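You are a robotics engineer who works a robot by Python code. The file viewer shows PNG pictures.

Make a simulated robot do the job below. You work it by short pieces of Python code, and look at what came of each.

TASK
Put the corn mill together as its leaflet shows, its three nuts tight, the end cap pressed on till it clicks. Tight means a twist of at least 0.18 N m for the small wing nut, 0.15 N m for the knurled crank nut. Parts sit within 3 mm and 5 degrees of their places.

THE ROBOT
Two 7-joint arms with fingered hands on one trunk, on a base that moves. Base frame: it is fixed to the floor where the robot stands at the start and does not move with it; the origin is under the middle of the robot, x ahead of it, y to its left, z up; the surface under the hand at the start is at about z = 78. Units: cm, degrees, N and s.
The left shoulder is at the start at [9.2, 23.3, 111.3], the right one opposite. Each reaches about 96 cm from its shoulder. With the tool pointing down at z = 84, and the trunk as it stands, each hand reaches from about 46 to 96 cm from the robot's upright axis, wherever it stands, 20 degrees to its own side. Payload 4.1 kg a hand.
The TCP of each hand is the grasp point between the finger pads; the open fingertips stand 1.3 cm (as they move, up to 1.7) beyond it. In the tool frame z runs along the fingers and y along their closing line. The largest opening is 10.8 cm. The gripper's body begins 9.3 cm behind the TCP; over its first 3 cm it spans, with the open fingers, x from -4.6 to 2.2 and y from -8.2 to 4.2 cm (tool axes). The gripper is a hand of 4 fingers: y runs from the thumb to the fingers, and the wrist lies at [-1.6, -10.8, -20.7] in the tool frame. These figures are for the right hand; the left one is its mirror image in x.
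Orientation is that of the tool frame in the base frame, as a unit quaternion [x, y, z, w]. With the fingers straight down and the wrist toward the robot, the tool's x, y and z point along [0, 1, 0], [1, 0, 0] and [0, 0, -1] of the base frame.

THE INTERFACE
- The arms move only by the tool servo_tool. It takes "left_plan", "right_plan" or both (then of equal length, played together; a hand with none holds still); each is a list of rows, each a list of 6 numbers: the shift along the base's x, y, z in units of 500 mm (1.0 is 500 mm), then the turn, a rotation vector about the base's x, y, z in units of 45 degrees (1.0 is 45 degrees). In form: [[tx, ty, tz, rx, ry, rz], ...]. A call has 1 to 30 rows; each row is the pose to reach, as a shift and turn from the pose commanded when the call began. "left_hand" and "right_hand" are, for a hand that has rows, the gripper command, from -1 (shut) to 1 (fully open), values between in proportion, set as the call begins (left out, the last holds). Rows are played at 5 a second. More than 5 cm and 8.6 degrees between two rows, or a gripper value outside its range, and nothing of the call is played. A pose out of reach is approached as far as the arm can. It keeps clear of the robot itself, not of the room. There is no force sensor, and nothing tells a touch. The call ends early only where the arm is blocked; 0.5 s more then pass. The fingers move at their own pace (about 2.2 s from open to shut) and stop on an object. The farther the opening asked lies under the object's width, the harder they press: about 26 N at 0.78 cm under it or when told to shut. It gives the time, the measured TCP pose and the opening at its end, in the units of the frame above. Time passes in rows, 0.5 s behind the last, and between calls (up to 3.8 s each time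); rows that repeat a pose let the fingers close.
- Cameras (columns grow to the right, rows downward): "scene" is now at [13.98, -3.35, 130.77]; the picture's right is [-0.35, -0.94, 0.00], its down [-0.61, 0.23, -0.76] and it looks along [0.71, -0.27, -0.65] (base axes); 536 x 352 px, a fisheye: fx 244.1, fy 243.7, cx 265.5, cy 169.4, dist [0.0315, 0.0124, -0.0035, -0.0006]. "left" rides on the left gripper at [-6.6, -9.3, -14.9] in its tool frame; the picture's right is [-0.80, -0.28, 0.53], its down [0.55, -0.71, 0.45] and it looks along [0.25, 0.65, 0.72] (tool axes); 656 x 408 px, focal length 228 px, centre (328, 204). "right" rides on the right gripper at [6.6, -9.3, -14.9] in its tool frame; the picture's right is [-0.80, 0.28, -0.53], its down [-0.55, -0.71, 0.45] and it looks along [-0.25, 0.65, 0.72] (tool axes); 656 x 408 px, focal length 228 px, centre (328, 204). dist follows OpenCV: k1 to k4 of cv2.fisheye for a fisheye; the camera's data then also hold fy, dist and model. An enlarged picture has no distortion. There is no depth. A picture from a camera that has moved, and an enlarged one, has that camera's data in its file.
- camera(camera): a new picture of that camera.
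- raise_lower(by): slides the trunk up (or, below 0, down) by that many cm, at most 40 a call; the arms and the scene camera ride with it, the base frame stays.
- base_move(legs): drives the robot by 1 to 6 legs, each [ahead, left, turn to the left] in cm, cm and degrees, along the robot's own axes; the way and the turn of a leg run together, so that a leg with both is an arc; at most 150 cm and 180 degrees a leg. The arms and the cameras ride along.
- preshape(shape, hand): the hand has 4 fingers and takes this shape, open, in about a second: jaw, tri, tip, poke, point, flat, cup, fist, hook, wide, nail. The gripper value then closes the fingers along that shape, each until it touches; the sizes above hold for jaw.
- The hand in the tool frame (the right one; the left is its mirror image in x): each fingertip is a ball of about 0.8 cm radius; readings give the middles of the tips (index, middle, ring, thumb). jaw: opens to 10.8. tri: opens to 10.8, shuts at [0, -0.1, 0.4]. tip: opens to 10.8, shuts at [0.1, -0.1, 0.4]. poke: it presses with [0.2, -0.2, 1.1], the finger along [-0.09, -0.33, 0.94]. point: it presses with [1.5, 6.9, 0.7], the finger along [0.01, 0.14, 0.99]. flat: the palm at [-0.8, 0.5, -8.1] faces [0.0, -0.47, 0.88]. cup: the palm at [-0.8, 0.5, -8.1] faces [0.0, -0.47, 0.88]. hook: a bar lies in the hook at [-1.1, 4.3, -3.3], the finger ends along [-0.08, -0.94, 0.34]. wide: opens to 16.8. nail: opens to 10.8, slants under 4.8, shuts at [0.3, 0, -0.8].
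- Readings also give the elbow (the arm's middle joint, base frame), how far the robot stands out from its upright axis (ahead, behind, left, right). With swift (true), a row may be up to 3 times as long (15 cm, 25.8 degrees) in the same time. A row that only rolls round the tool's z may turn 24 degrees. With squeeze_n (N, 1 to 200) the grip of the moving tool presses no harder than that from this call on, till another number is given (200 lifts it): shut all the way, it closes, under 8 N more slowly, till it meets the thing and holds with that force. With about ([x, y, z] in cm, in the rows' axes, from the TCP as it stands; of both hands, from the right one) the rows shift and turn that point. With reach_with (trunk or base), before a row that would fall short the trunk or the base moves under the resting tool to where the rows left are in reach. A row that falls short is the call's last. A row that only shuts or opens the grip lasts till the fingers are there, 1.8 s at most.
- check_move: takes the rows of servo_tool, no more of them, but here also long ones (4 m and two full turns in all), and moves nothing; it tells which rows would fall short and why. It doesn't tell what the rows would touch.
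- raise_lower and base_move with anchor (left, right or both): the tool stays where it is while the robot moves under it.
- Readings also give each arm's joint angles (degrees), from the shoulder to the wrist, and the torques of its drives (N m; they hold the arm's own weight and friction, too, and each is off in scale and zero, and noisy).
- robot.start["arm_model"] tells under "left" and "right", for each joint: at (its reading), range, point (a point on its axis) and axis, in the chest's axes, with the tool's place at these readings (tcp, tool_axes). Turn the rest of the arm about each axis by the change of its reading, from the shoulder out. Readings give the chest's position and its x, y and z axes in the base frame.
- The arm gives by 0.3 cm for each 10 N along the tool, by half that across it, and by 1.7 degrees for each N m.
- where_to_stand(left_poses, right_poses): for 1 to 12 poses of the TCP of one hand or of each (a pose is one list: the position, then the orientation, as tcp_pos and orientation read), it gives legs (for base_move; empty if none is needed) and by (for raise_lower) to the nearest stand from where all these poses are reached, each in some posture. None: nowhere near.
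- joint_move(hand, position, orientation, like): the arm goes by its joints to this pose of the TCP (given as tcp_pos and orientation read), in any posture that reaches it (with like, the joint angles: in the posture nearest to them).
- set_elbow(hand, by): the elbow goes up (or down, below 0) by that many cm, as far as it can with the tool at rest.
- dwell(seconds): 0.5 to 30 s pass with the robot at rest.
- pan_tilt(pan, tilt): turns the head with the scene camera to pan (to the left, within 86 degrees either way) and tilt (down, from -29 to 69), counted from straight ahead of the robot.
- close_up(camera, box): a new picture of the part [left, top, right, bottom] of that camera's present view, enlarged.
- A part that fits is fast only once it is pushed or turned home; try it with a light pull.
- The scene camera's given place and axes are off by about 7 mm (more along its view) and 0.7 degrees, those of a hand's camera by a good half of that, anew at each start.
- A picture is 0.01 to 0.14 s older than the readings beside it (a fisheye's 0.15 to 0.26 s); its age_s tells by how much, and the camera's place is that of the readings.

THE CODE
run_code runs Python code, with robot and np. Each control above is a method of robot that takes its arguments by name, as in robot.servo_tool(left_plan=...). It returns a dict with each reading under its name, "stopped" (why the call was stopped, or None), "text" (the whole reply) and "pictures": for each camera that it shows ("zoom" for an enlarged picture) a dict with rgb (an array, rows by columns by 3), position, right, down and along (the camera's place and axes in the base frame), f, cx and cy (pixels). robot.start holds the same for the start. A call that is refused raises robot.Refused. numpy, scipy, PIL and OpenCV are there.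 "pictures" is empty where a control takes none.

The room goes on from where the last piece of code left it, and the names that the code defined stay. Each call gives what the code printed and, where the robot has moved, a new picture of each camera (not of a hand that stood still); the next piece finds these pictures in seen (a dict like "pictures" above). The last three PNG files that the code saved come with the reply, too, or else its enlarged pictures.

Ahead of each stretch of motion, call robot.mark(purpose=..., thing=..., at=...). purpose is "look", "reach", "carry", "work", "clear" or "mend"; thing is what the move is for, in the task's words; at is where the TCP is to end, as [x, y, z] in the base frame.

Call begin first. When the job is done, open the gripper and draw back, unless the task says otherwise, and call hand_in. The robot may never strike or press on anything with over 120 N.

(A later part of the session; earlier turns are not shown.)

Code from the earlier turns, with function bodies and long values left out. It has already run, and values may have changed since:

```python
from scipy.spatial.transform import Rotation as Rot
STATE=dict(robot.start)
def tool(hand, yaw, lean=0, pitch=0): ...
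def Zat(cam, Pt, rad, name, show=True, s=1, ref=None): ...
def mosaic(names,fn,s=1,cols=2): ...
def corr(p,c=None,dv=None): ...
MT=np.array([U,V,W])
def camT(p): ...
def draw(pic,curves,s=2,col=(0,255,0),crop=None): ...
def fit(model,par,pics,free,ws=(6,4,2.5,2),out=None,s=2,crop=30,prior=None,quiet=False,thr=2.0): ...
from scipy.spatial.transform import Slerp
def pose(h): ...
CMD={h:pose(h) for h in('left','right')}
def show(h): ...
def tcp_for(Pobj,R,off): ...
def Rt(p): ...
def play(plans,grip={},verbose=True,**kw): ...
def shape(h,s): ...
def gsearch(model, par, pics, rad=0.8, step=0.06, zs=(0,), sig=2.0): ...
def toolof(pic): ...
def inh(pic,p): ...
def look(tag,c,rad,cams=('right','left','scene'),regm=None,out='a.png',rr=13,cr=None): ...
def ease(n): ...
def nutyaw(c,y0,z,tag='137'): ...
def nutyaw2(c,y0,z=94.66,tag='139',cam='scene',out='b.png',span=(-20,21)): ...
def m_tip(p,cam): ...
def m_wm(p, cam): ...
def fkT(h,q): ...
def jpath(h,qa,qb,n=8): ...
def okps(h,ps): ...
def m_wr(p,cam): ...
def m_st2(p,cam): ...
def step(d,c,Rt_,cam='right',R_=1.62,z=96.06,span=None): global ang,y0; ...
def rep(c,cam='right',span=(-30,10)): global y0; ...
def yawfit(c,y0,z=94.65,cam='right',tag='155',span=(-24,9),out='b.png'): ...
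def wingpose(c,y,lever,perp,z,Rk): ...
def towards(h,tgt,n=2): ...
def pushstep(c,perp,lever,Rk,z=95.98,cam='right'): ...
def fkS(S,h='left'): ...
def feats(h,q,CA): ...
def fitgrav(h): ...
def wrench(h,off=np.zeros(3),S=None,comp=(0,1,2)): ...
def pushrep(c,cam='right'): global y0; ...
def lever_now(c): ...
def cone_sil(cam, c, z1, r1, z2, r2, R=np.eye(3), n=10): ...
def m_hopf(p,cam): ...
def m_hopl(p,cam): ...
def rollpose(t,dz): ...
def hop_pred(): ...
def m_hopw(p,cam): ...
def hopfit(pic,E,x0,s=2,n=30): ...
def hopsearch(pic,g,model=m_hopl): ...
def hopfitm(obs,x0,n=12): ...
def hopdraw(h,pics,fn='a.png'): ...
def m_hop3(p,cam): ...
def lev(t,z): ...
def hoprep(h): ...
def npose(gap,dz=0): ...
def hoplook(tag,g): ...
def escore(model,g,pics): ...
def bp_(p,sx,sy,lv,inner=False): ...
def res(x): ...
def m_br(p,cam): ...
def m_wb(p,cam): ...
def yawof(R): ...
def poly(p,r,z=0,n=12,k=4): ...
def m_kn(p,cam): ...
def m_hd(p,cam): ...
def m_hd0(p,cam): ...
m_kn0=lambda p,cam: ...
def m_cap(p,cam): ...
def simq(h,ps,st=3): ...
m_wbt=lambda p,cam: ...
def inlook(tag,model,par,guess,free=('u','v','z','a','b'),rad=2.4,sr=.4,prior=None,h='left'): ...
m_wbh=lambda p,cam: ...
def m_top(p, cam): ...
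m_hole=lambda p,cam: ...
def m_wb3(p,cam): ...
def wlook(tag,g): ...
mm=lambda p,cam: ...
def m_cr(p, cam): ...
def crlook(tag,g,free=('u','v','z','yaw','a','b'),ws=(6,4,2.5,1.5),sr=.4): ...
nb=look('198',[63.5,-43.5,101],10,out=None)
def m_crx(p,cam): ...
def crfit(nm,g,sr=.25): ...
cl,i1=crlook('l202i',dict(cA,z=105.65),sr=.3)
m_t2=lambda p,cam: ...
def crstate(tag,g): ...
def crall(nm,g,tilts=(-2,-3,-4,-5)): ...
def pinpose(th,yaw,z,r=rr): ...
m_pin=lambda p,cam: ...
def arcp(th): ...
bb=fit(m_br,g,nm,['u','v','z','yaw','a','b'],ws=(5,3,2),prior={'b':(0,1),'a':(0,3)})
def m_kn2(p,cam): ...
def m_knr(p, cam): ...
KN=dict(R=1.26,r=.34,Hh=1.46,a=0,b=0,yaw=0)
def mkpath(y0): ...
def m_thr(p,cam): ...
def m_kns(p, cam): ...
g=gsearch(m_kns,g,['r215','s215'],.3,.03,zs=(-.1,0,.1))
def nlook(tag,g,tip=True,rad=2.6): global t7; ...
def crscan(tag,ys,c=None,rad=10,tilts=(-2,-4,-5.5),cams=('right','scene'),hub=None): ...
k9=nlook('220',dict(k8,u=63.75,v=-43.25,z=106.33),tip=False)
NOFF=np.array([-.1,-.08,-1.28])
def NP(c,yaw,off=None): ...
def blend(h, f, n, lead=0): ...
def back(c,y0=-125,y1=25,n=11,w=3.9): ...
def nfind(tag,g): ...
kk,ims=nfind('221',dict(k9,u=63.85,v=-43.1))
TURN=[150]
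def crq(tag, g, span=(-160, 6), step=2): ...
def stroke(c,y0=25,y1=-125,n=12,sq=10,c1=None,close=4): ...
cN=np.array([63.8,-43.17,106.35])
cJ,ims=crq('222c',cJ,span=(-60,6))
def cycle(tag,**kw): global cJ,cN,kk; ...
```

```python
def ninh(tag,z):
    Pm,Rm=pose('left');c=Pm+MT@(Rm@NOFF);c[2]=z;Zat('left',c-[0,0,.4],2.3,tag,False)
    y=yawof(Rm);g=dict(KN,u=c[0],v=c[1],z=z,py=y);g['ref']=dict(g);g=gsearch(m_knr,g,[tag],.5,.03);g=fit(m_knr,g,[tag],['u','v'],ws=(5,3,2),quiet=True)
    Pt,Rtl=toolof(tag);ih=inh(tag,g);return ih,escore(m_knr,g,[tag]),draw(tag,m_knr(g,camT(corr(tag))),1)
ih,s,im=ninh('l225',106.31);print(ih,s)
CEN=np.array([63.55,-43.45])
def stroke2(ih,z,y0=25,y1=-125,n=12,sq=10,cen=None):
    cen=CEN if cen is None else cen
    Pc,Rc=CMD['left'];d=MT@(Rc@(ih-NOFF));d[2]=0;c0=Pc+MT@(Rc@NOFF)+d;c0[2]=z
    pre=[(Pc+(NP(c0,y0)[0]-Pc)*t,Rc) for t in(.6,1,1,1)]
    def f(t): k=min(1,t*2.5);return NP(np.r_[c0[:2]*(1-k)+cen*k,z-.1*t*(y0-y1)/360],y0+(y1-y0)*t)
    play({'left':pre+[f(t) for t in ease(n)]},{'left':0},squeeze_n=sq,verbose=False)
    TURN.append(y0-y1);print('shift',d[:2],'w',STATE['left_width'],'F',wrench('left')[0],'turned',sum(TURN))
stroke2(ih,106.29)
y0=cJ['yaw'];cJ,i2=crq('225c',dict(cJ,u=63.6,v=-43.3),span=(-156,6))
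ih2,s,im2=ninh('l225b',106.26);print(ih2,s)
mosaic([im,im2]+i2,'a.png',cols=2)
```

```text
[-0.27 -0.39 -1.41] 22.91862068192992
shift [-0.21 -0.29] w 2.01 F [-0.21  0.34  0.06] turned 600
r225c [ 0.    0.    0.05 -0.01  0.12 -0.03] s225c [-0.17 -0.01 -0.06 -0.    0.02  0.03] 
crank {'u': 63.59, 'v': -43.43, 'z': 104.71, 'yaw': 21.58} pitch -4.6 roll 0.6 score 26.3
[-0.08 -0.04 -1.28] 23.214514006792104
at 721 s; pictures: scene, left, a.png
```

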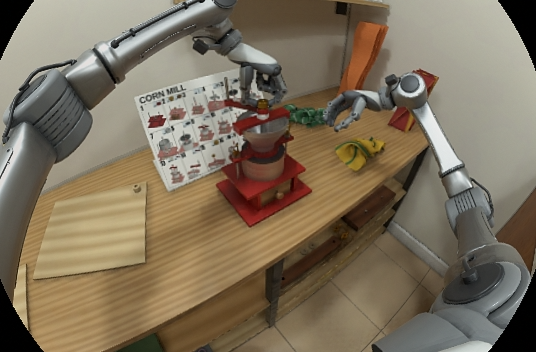

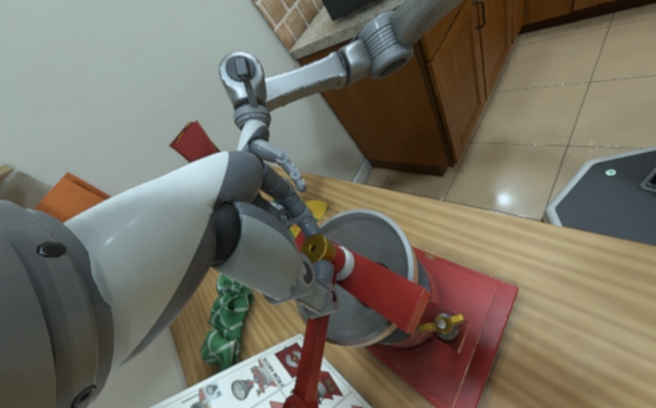

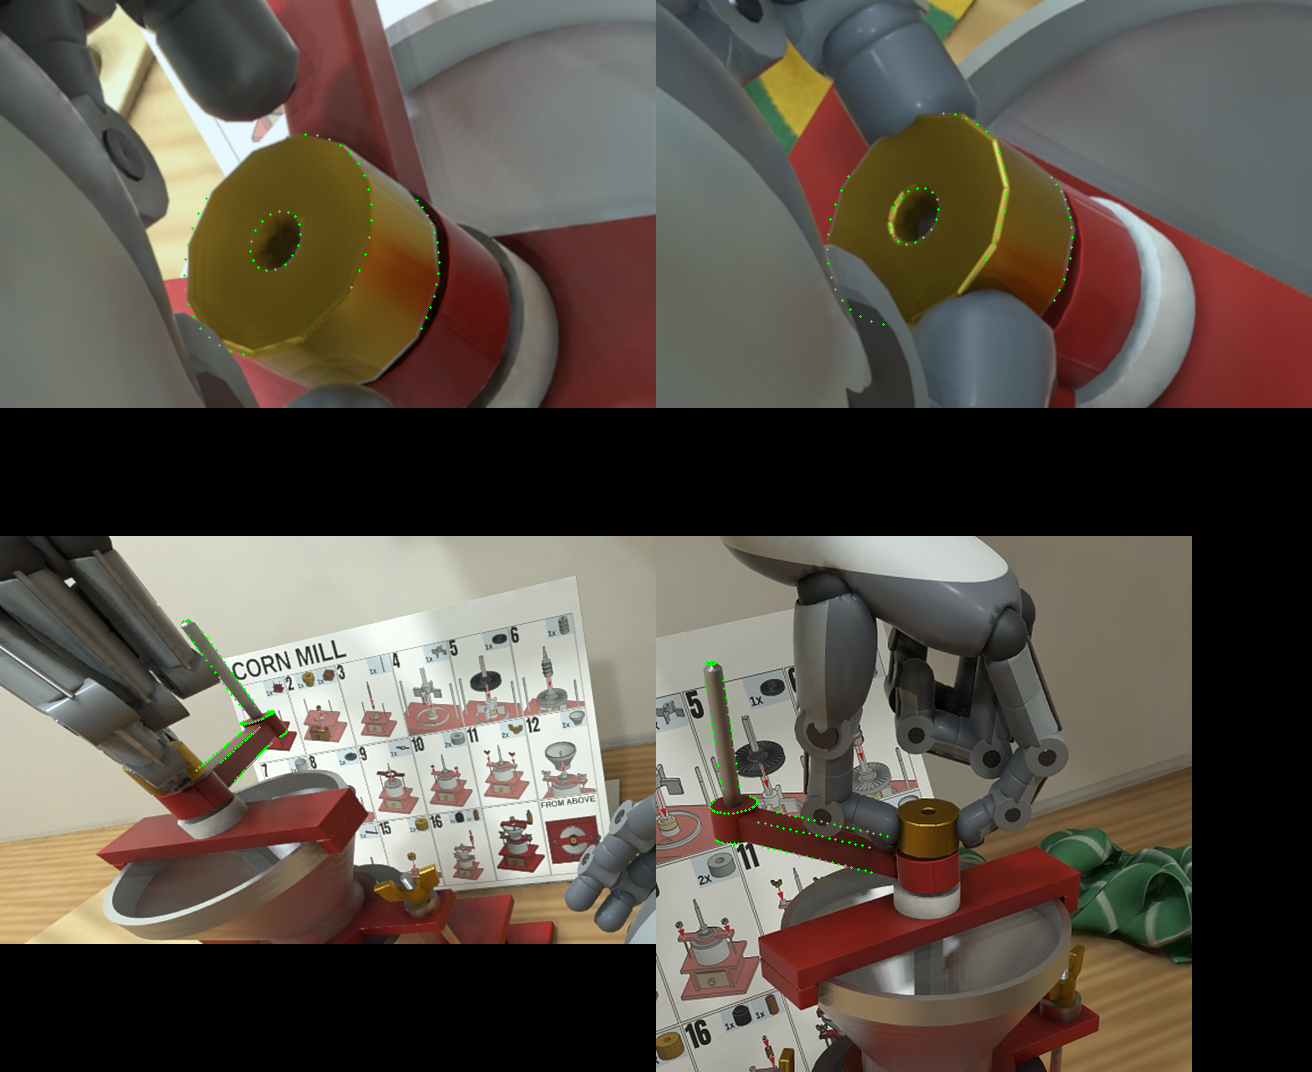

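```python
ZN=106.26
def more(y0,y1,n=None,cen=None,dz=None):
    global ZN
    cen=CEN if cen is None else cen;n=max(3,int(np.ceil(abs(y0-y1)/15))+2) if n is None else n
    z0=ZN;ZN-=.1*(y0-y1)/360 if dz is None else dz
    play({'left':blend('left',lambda t:NP(np.r_[cen,z0+(ZN-z0)*t],y0+(y1-y0)*t),n)},verbose=False);TURN.append(y0-y1);print('w',STATE['left_width'],'F',wrench('left')[0],'turned',sum(TURN))
def cyc2(tag,y1=-65,yb=-125):
    global ZN,cJ
    back(np.r_[CEN+[.05,0],ZN],y0=yb,n=max(6,int((25-yb)/15)+1))
    p,_=nfind(tag,dict(kk,u=63.7,v=-43.4,z=ZN));ZN=.5*(ZN+p['z'])
    ih,s,im=ninh('l'+tag+'i',ZN);print(ih,round(s,1));assert s>17 and np.hypot(*(ih-NOFF)[:2])<.55
    stroke2(ih,ZN,y1=y1,n=int((25-y1)/15)+2);ZN-=.1*(25-y1)/360
    y0=cJ['yaw'];cJ,i2=crq(tag+'c',dict(cJ,u=63.58,v=-43.45),span=(y1-31,6))
    mosaic([_[0],im]+i2,'a.png',cols=2);return y0-cJ['yaw']
d=cyc2('226')
if cJ['yaw']>-25:
    more(-65,-125);cJ,i2=crq('227c',cJ,span=(-66,6));mosaic(i2,'b.png',cols=2)
```

```text
r226 [-0.01 -0.01  0.04 -0.03  0.14 -0.03] s226 [-0.16 -0.16 -0.23 -0.11  0.05  0.04] 
{'u': 63.67, 'v': -43.31, 'z': 106.26, 'a': -0.38, 'b': 0.8} med px 0.27
[-0.14 -0.01 -1.33] 25.4
shift [ 0.08 -0.01] w 1.88 F [ 0.9  -1.22 -0.04] turned 690
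r226c [-0.01 -0.03  0.06  0.    0.17 -0.05] s226c [-0.25 -0.03 -0.07 -0.05  0.08  0.01] 
crank {'u': 63.95, 'v': -43.21, 'z': 104.67, 'yaw': 20.19} pitch -5.8 roll 0.2 score 25.6
w 1.86 F [-0.32 -0.51  0.22] turned 750
r227c [ 0.02 -0.02  0.06 -0.02  0.04 -0.14] s227c [-0.31 -0.04 -0.03 -0.06  0.16  0.01] 
crank {'u': 63.88, 'v': -43.61, 'z': 104.71, 'yaw': 19.13} pitch -5.2 roll 1.6 score 26.7
at 730 s; pictures: scene, a.png, b.png
```

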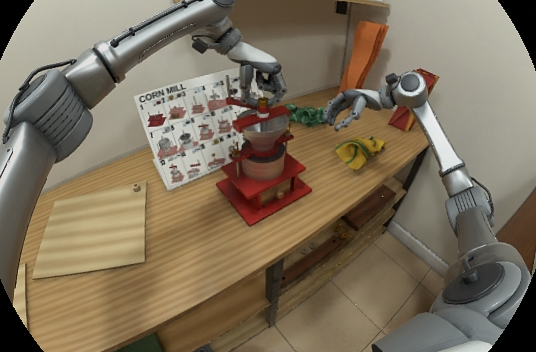

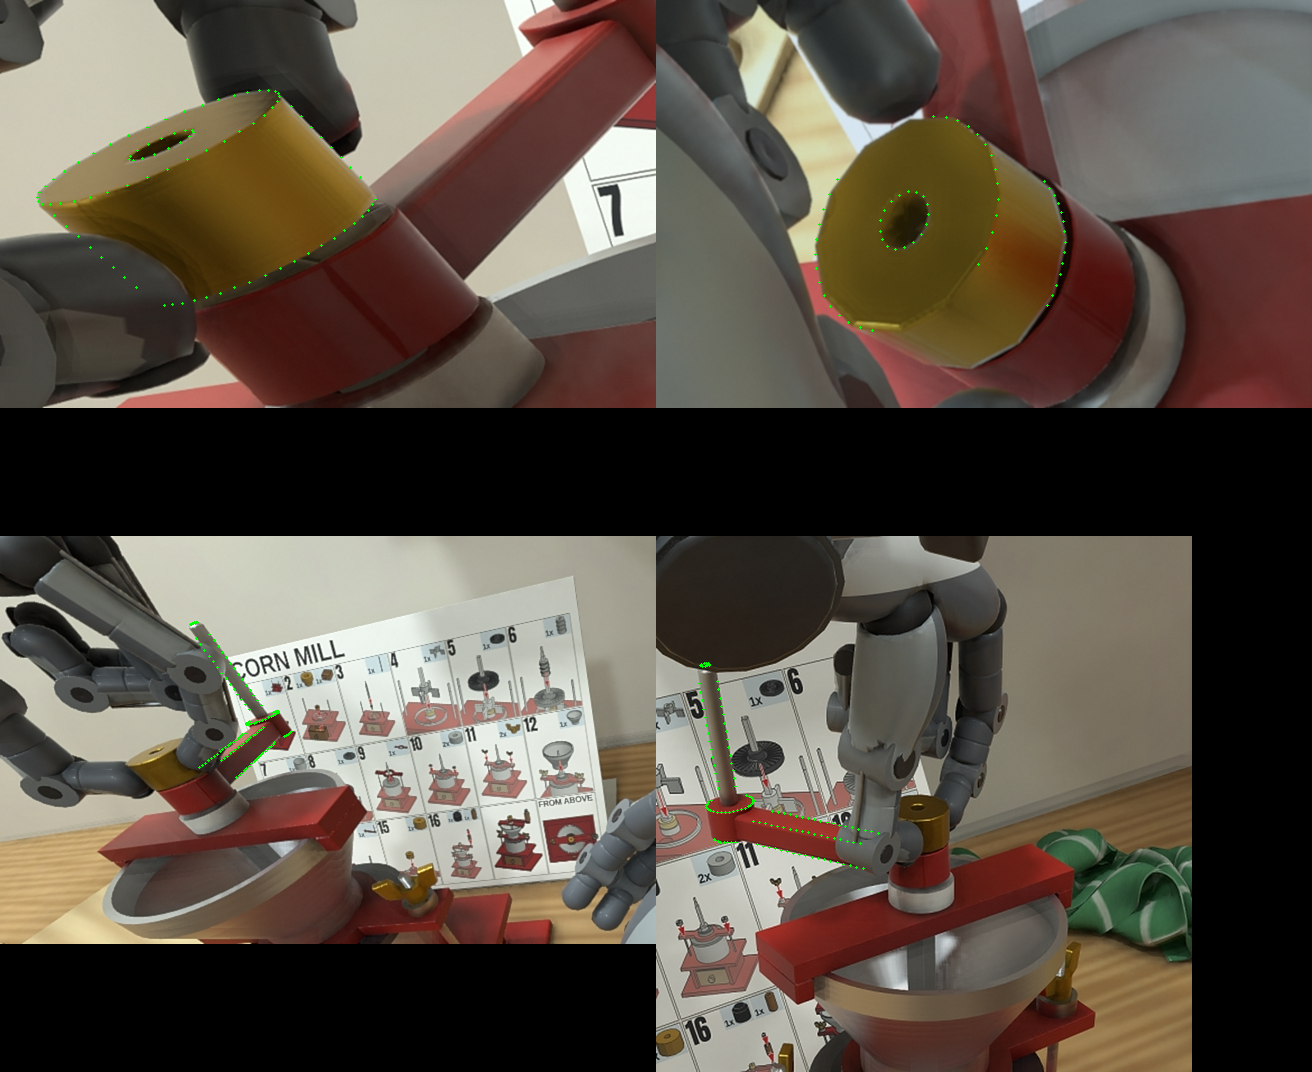

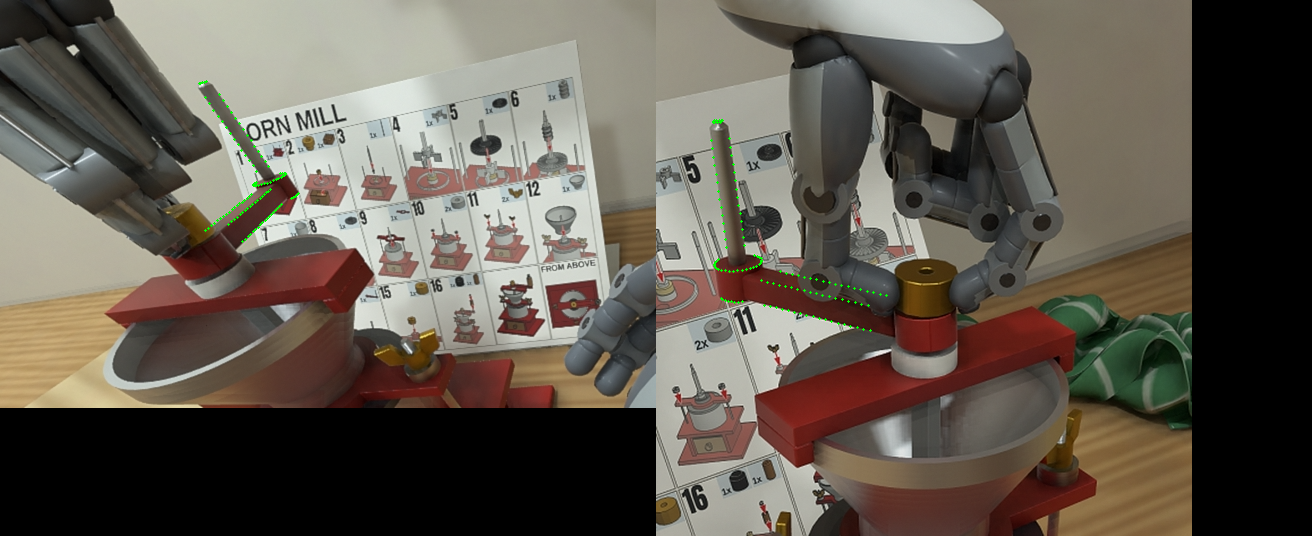

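```python
d=cyc2('228')
if cJ['yaw']>-25:
    more(-65,-125);cJ,i2=crq('229c',dict(cJ,u=63.6,v=-43.45),span=(-66,6));ih2,s,im2=ninh('l229',ZN);print(ih2,s);mosaic(i2+[im2],'b.png',cols=2)
```

```text
r228 [ 0.01 -0.    0.03 -0.01  0.07 -0.1 ] s228 [-0.21 -0.2  -0.18 -0.14  0.08  0.03] 
{'u': 63.95, 'v': -43.33, 'z': 106.23, 'a': -0.28, 'b': 1.45} med px 0.25
[-0.31  0.18 -1.35] 22.1
shift [ 0.32 -0.08] w 1.98 F [-0.17 -0.28  0.93] turned 840
r228c [-0.01  0.    0.01 -0.05  0.13 -0.05] s228c [-0.28 -0.06 -0.1  -0.01  0.11  0.  ] 
crank {'u': 63.74, 'v': -43.18, 'z': 104.66, 'yaw': 14.34} pitch -4.9 roll 0.2 score 24.5
w 1.95 F [-0.18 -0.2  -0.27] turned 900
r229c [ 0.01 -0.02  0.02 -0.1   0.03 -0.03] s229c [-0.32 -0.02 -0.04 -0.07  0.15  0.  ] 
crank {'u': 64.05, 'v': -43.77, 'z': 104.7, 'yaw': 13.5} pitch -5.7 roll 2.1 score 26.8
[ 0.52 -0.08 -1.42] 18.82935923672076
at 739 s; pictures: scene, a.png, b.png
```

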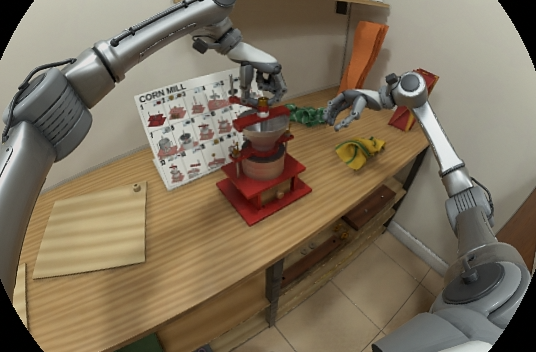

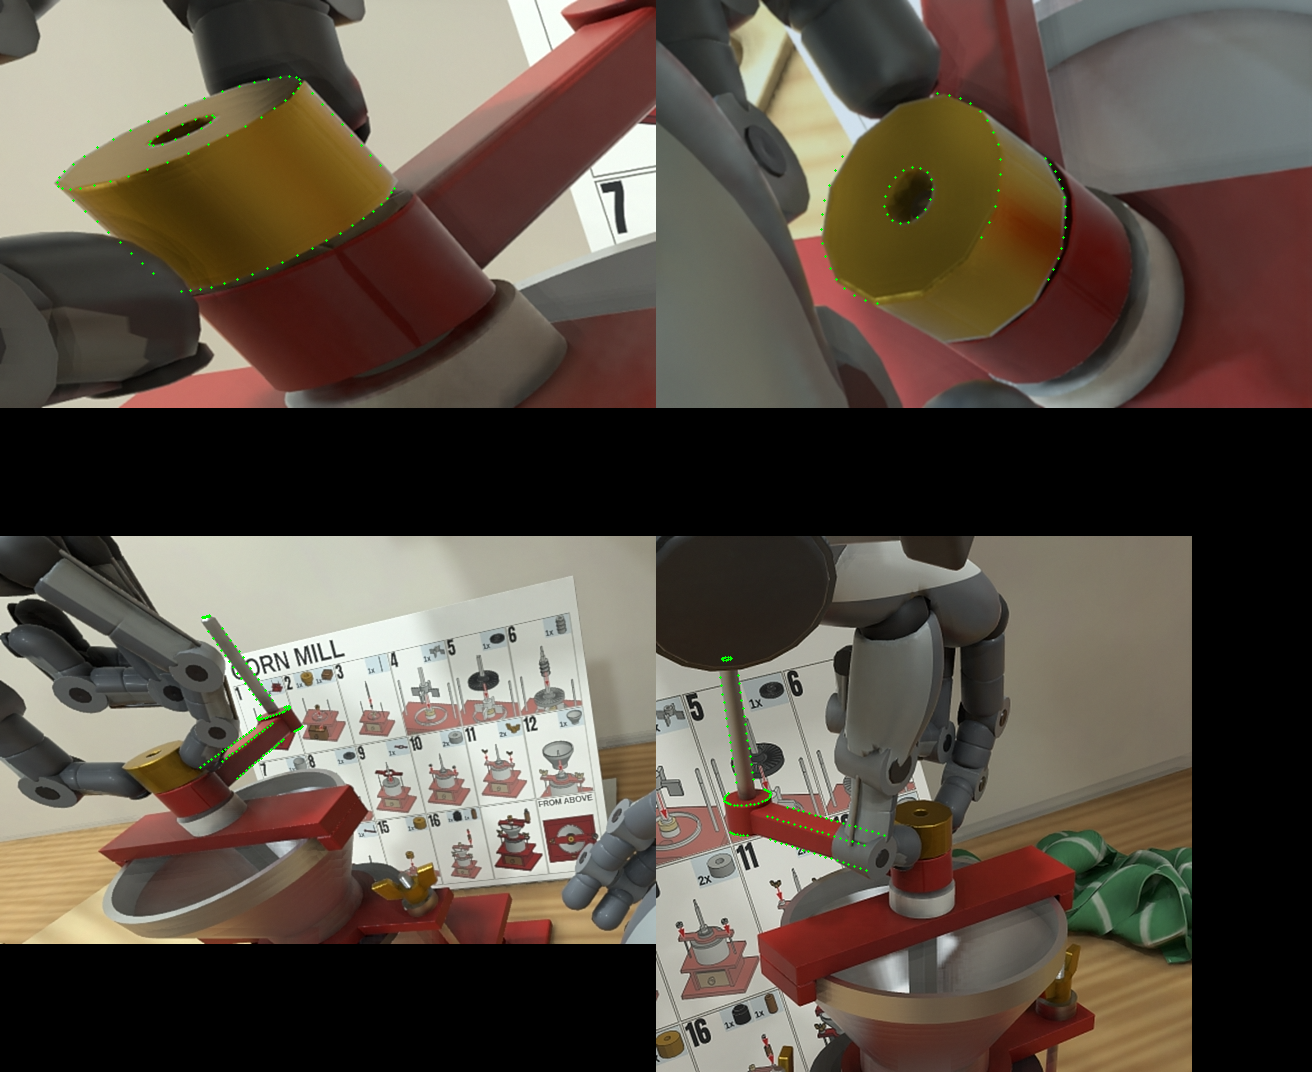

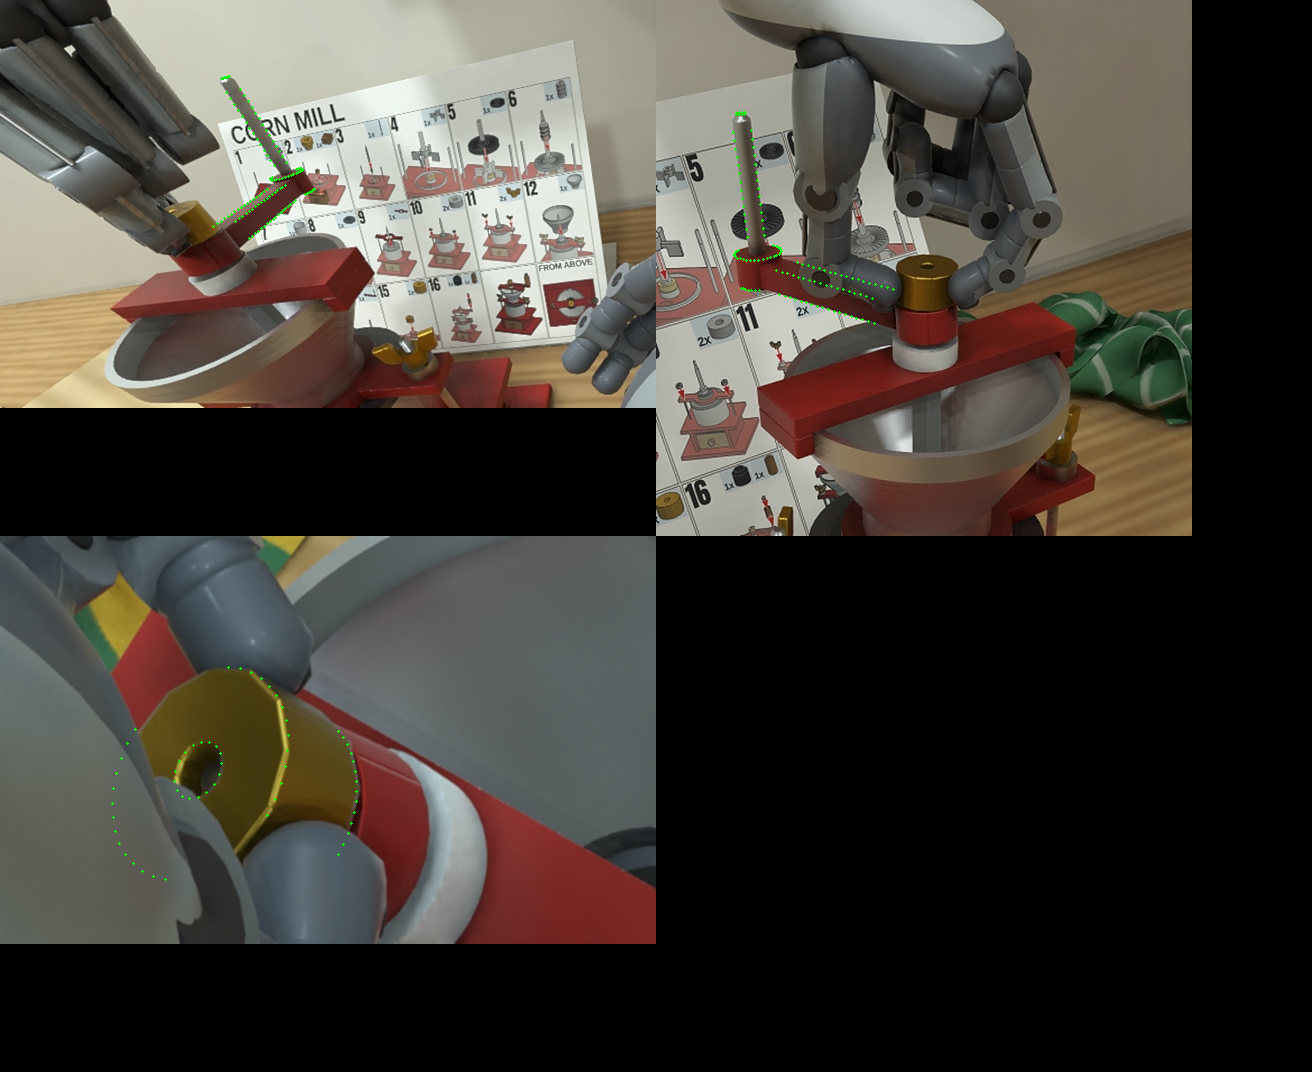

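```python
TOFF=np.array([0.03,-0.03,-0.03])
def TP(c,yaw,off=None): R=tool('left',yaw,0,0);return tcp_for(c,R,TOFF if off is None else off),R
Pc,Rc=CMD['left'];c_now=np.array([63.95,-43.6,ZN])
f=lambda t:(lambda P,R:(P+[0,0,-1.28*(1-min(1,2*t))+1.3*min(1,2*t)],R))(*TP(c_now,-125+150*t))
play({'left':blend('left',f,11,2)},{'left':4.6})
shape('left','tri')
kk,i1=nfind('230',dict(kk,u=63.95,v=-43.45,z=106.2))
cJ,i2=crq('230c',dict(cJ,u=kk['u'],v=kk['v']),span=(-10,6))
nb=look('230b',[63.5,-43.5,101.5],9,cams=('right','scene'),out=None)
g=gsearch(m_br,dict(bb,u=63.8,v=-43.45),nb,.5);bb=fit(m_br,g,nb,['u','v','z','yaw','a','b'],ws=(5,3,2),prior={'b':(0,1),'a':(0,3)})
mosaic(i1+[draw(n,m_br(bb,camT(corr(n))),1) for n in nb],'a.png',cols=2)
```

```text
Traceback (most recent call last):
  File "code386", line 5, in <module>
    play({'left':blend('left',f,11,2)},{'left':4.6})
    ~~~~^^^^^^^^^^^^^^^^^^^^^^^^^^^^^^^^^^^^^^^^^^^^
  File "code36", line 10, in play
    r=upd(robot.servo_tool(**a,**kw));LOG.append((STATE['clock'],{h:pose(h) for h in plans}))
          ~~~~~~~~~~~~~~~~^^^^^^^^^^
Refused: row 4 steps farther than a row can; nothing moved
at 739 s; pictures: scene
```

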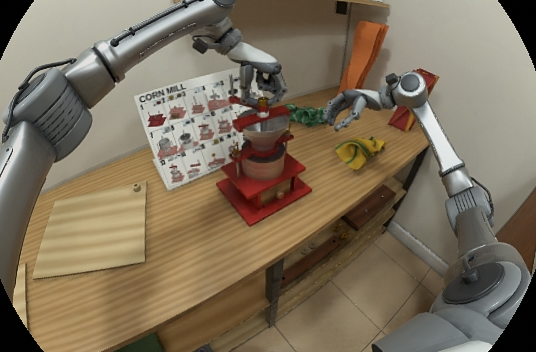

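```python
Pc,Rc=CMD['left'];Pa,Ra=f(0);sl=Slerp([0,1],Rot.from_matrix([Rc,Ra]))
lead=[(Pc,Rc),(Pc+[0,0,.1],sl(.5).as_matrix()),(Pc+[0,0,.3],Ra)]
ps=lead+[(f(t)[0]+(Pc+[0,0,.3]-Pa)*max(0,1-2*t),f(t)[1]) for t in ease(11)]
play({'left':ps},{'left':4.6})
shape('left','tri')
kk,i1=nfind('230',dict(kk,u=63.95,v=-43.45,z=106.2))
cJ,i2=crq('230c',dict(cJ,u=kk['u'],v=kk['v']),span=(-10,6))
nb=look('230b',[63.5,-43.5,101.5],9,cams=('right','scene'),out=None)
g=gsearch(m_br,dict(bb,u=63.8,v=-43.45),nb,.5);bb=fit(m_br,g,nb,['u','v','z','yaw','a','b'],ws=(5,3,2),prior={'b':(0,1),'a':(0,3)})
mosaic(i1+[draw(n,m_br(bb,camT(corr(n))),1) for n in nb],'a.png',cols=2)
```

```text
Traceback (most recent call last):
  File "code387", line 4, in <module>
    play({'left':ps},{'left':4.6})
    ~~~~^^^^^^^^^^^^^^^^^^^^^^^^^^
  File "code36", line 10, in play
    r=upd(robot.servo_tool(**a,**kw));LOG.append((STATE['clock'],{h:pose(h) for h in plans}))
          ~~~~~~~~~~~~~~~~^^^^^^^^^^
Refused: row 5 steps farther than a row can; nothing moved
at 739 s; pictures: scene
```

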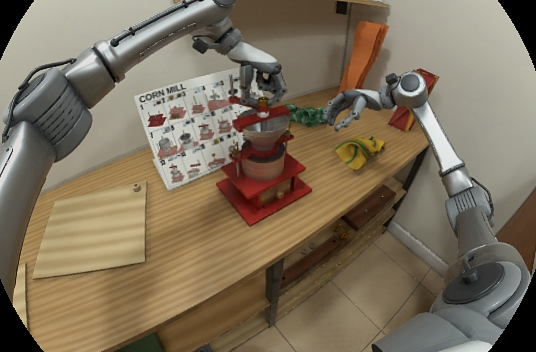

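```python
Pb=f(1)[0];Pa=f(0)[0];Pa[2]=Pb[2]
lead=[(Pc,Rc)]+[(Pc+(Pa-Pc)*t,sl(t).as_matrix()) for t in(.15,.55,1)]
ps=lead+[(np.r_[f(t)[0][:2],Pb[2]],f(t)[1]) for t in ease(11)]
play({'left':ps},{'left':4.6})
shape('left','tri')
kk,i1=nfind('230',dict(kk,u=63.95,v=-43.45,z=106.2))
cJ,i2=crq('230c',dict(cJ,u=kk['u'],v=kk['v']),span=(-10,6))
nb=look('230b',[63.5,-43.5,101.5],9,cams=('right','scene'),out=None)
g=gsearch(m_br,dict(bb,u=63.8,v=-43.45),nb,.5);bb=fit(m_br,g,nb,['u','v','z','yaw','a','b'],ws=(5,3,2),prior={'b':(0,1),'a':(0,3)})
mosaic(i1+[draw(n,m_br(bb,camT(corr(n))),1) for n in nb],'a.png',cols=2)
```

```text
left t 743.6 T [ 64.13 -43.6  107.42] err [ 0.14  0.02 -0.04] [ 0.06 -0.15  0.23] w 4.74 tips [[-0.06, 3.07, -0.82], [0.9, -0.47, -5.14], [2.74, -0.84, -5.99], [0.22, -3.2, -0.88]] q [123.2, 4.2, -87.7, 63.3, 92.2, -100.5, 119.0]
left t 744.5 T [ 64.09 -43.6  107.4 ] err [ 0.1   0.01 -0.06] [ 0.15  0.06 -0.18] w 10.18 tips [[-0.95, 6.04, 0.38], [0.82, 5.6, 0.35], [2.74, -0.84, -5.99], [0.71, -5.86, 0.22]] q [123.2, 4.1, -87.8, 63.3, 92.2, -100.5, 118.7]
r230 [ 0.01 -0.01  0.   -0.02  0.05 -0.02] s230 [-0.28 -0.17 -0.15 -0.18  0.13  0.01] 
{'u': 64.27, 'v': -43.51, 'z': 106.18, 'a': 0.22, 'b': 2.27} med px 0.48
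r230c [ 0.   -0.01  0.   -0.02  0.05 -0.02] s230c [-0.25 -0.17 -0.14 -0.18  0.11  0.01] 
crank {'u': 64.25, 'v': -43.45, 'z': 104.7, 'yaw': 13.25} pitch -6.6 roll 1.2 score 27.3
r230b [ 0.   -0.01  0.   -0.03  0.06 -0.02] s230b [-0.21 -0.18 -0.16 -0.19  0.07 -0.  ] 
{'u': 64.05, 'v': -43.63, 'z': 102.14, 'yaw': 89.01, 'a': 0.06, 'b': 0.06} med px 0.24
at 745 s; pictures: scene, left, a.png
```

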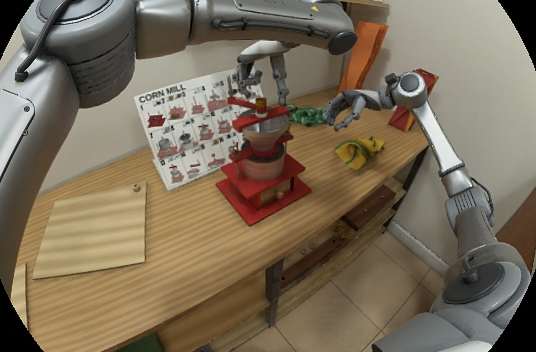

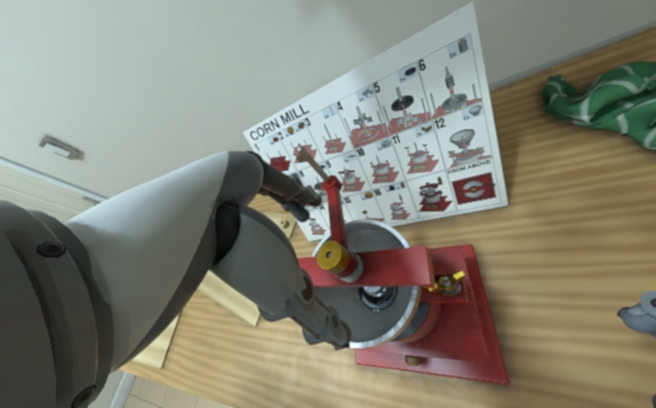

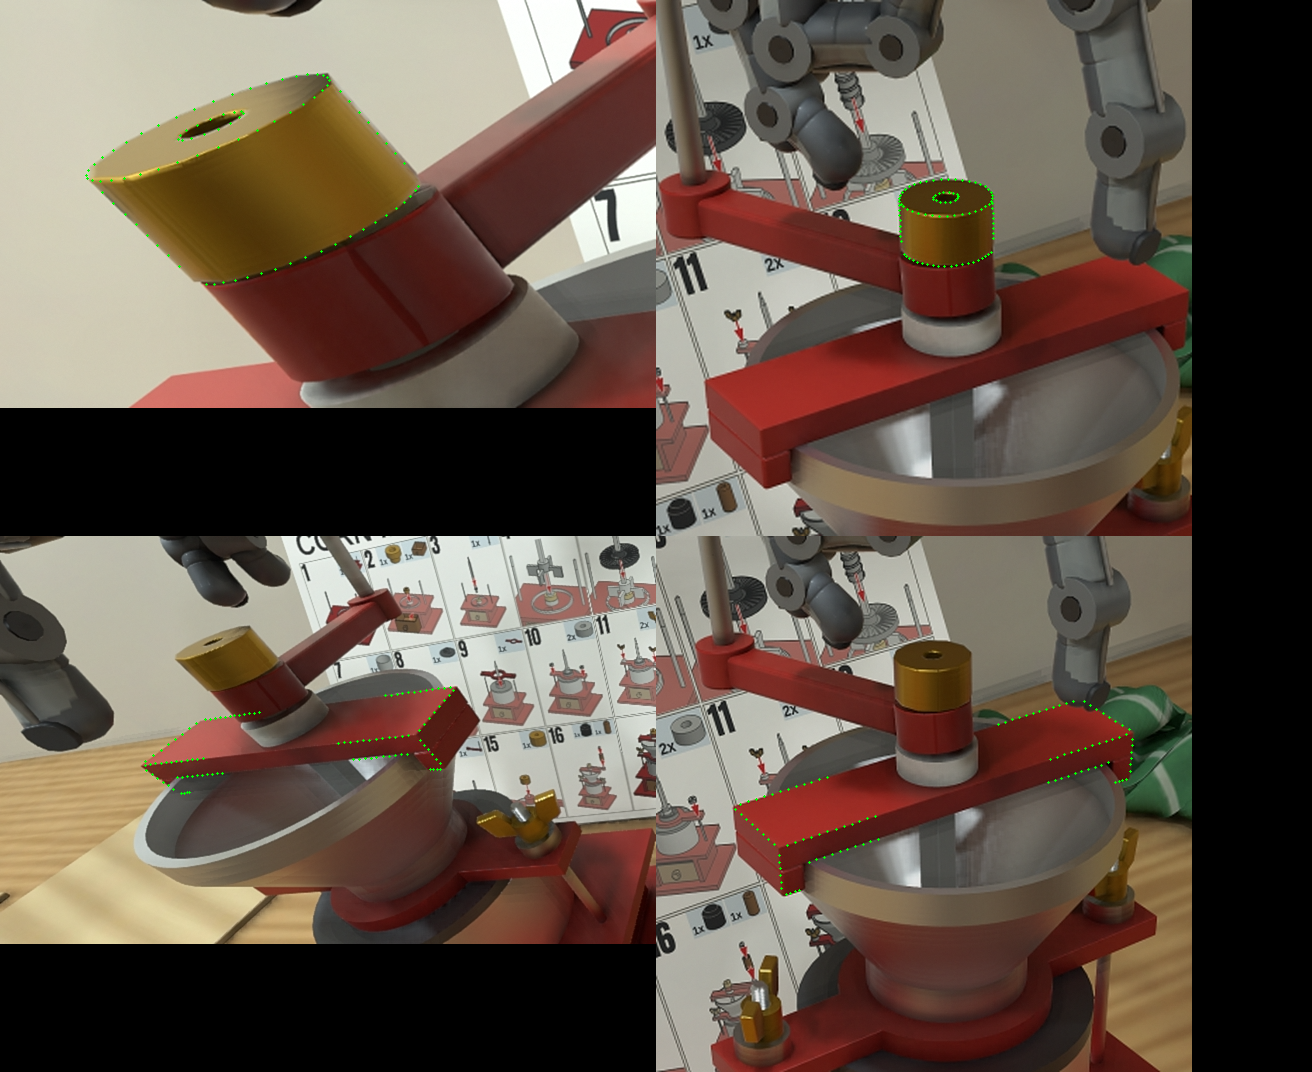

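```python
ZN=106.18
def tinh(tag,z):
    Pm,Rm=pose('left');c=Pm+MT@(Rm@TOFF);c[2]=z;Zat('left',c-[0,0,.4],2.5,tag,False)
    y=yawof(Rm);g=dict(KN,u=c[0],v=c[1],z=z,py=y);g['ref']=dict(g);g=gsearch(m_knr,g,[tag],.6,.03);g=fit(m_knr,g,[tag],['u','v'],ws=(5,3,2),quiet=True)
    return inh(tag,g),escore(m_knr,g,[tag]),draw(tag,m_knr(g,camT(corr(tag))),1)
Pc,Rc=CMD['left'];tg=TP([64.17,-43.52,ZN],25)
play({'left':[(Pc+(tg[0]-Pc)*t,tg[1]) for t in(.1,.2,.35,.5,.65,.8,.92,1,1)]},{'left':3.4},squeeze_n=12)
ih,s,im=tinh('l231',ZN);print(ih,s)
def stroke3(ih,y0=25,y1=-65,n=8,sq=12,cen=None):
    global ZN
    cen=CEN if cen is None else cen;z=ZN
    Pc,Rc=CMD['left'];d=MT@(Rc@(ih-TOFF));d[2]=0;c0=Pc+MT@(Rc@TOFF)+d;c0[2]=z
    pre=[(Pc+(TP(c0,y0)[0]-Pc)*t,Rc) for t in(.6,1,1,1)]
    def f(t): k=min(1,t*1.4);return TP(np.r_[c0[:2]*(1-k)+cen*k,z-.1*t*(y0-y1)/360],y0+(y1-y0)*t)
    play({'left':pre+[f(t) for t in ease(n)]},{'left':0},squeeze_n=sq,verbose=False);ZN-=.1*(y0-y1)/360
    TURN.append(y0-y1);print('shift',d[:2],'w',STATE['left_width'],'F',wrench('left')[0],'turned',sum(TURN))
assert s>17 and np.hypot(*(ih-TOFF)[:2])<.5
stroke3(ih,n=9,cen=np.array([63.5,-43.5]))
cJ,i2=crq('231c',dict(cJ,u=63.6,v=-43.45),span=(-96,6))
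ih2,s,im2=tinh('l231b',ZN);print(ih2,s)
mosaic([im,im2]+i2,'a.png',cols=2)
```

```text
left t 746.8 T [ 64.17 -43.53 106.25] err [-0.04  0.    0.1 ] [ 0.15  0.06 -0.18] w 3.49 tips [[-0.89, 2.42, 0.33], [0.9, 2.4, 0.33], [2.74, -0.84, -5.99], [0.1, -2.28, 0.22]] q [122.1, 4.1, -88.2, 64.3, 91.5, -99.9, 119.7]
[ 0.05  0.12 -0.04] 27.589459744209297
shift [0.13 0.08] w 1.5 F [ 0.34 -0.18  0.42] turned 990
r231c [ 0.01 -0.01 -0.02 -0.04  0.02 -0.01] s231c [-0.28 -0.04 -0.06 -0.06  0.13 -0.  ] 
crank {'u': 63.68, 'v': -43.28, 'z': 104.73, 'yaw': 7.21} pitch -5.1 roll 0.2 score 27.3
[ 0.19 -0.1  -0.19] 23.704329921384282
at 751 s; pictures: scene, left, a.png
```

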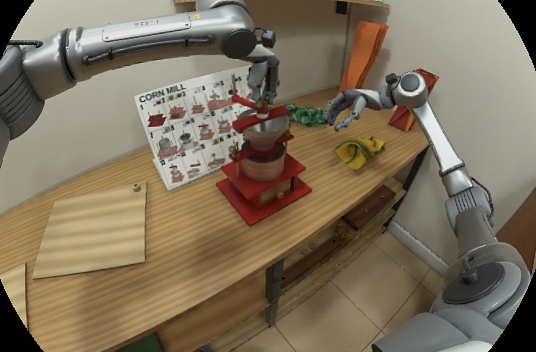

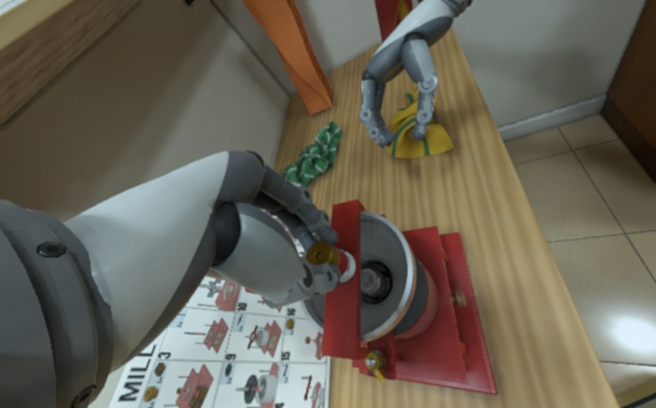

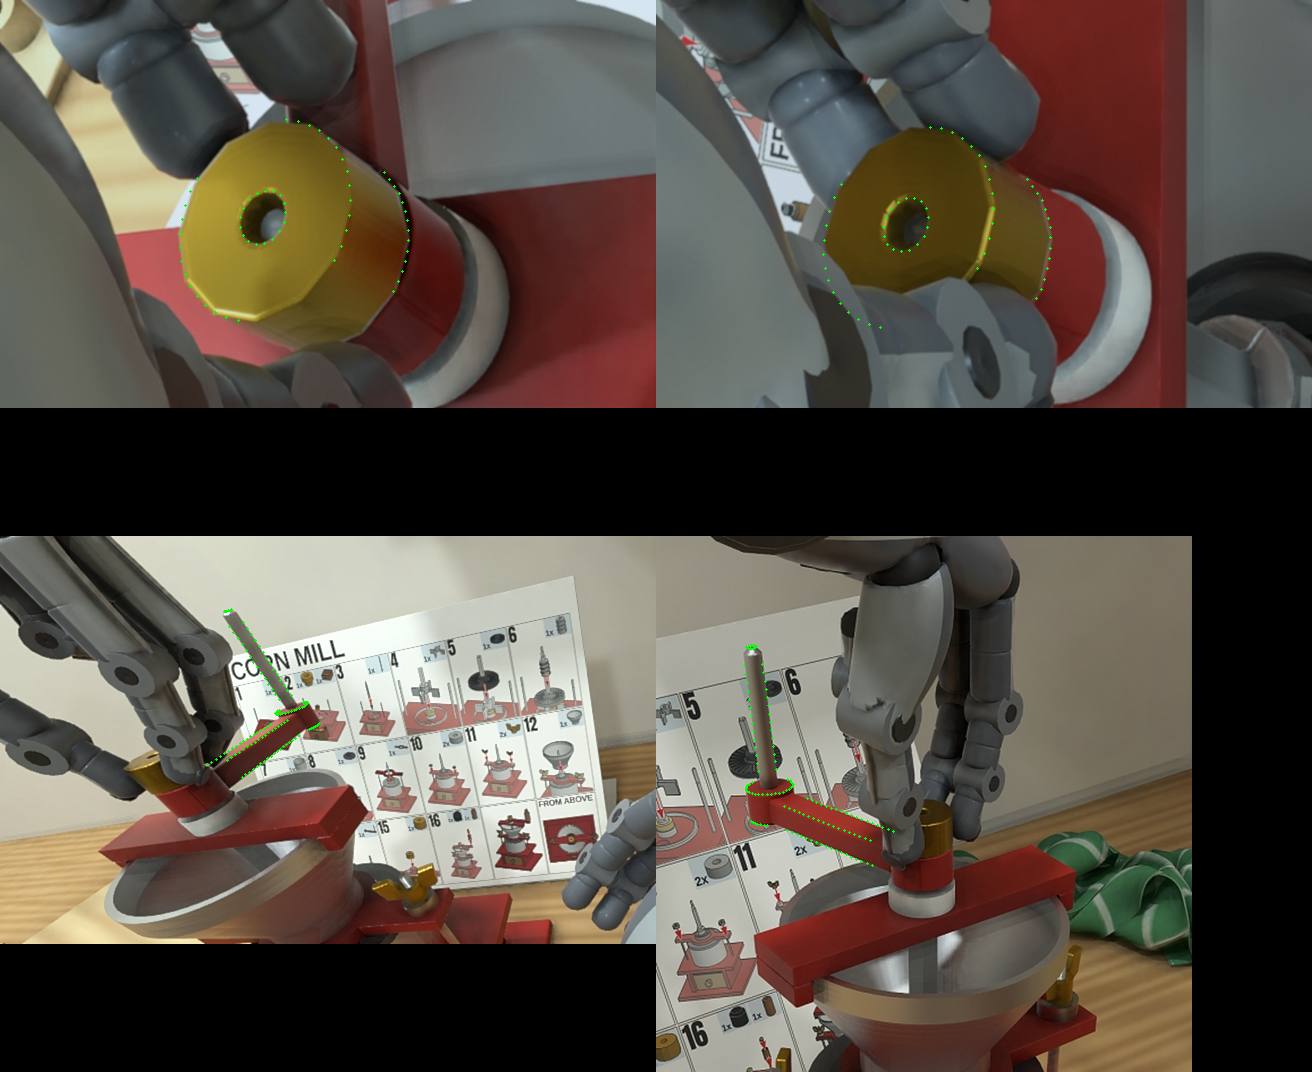

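```python
CEN=np.array([63.45,-43.55])
def more3(y0,y1,n=None,cen=None,dz=None):
    global ZN
    cen=CEN if cen is None else cen;n=max(3,int(np.ceil(abs(y0-y1)/15))+2) if n is None else n
    z0=ZN;ZN-=.1*(y0-y1)/360 if dz is None else dz
    play({'left':blend('left',lambda t:TP(np.r_[cen,z0+(ZN-z0)*t],y0+(y1-y0)*t),n)},verbose=False);TURN.append(y0-y1);print('w',STATE['left_width'],'F',wrench('left')[0],'turned',sum(TURN))
more3(-65,-125)
cJ,i2=crq('232c',dict(cJ,u=63.6,v=-43.45),span=(-66,6))
kk,i1=nfind('232',dict(kk,u=63.6,v=-43.45,z=ZN))
mosaic(i2+['r232','s232'],'a.png',cols=2)
```

```text
w 1.4 F [-0.48 -0.41 -0.58] turned 1050
r232c [ 0.02 -0.   -0.02 -0.06  0.04 -0.01] s232c [-0.21 -0.02 -0.03 -0.04  0.1   0.03] 
crank {'u': 63.58, 'v': -43.62, 'z': 104.73, 'yaw': 6.33} pitch -4.6 roll 1.2 score 26.9
r232 [ 0.02 -0.   -0.02 -0.06  0.03 -0.01] s232 [-0.22 -0.02 -0.03 -0.04  0.11  0.03] 
{'u': 63.67, 'v': -43.77, 'z': 106.09, 'a': -1.12, 'b': 1.83} med px 0.34
at 753 s; pictures: scene, left, a.png
```

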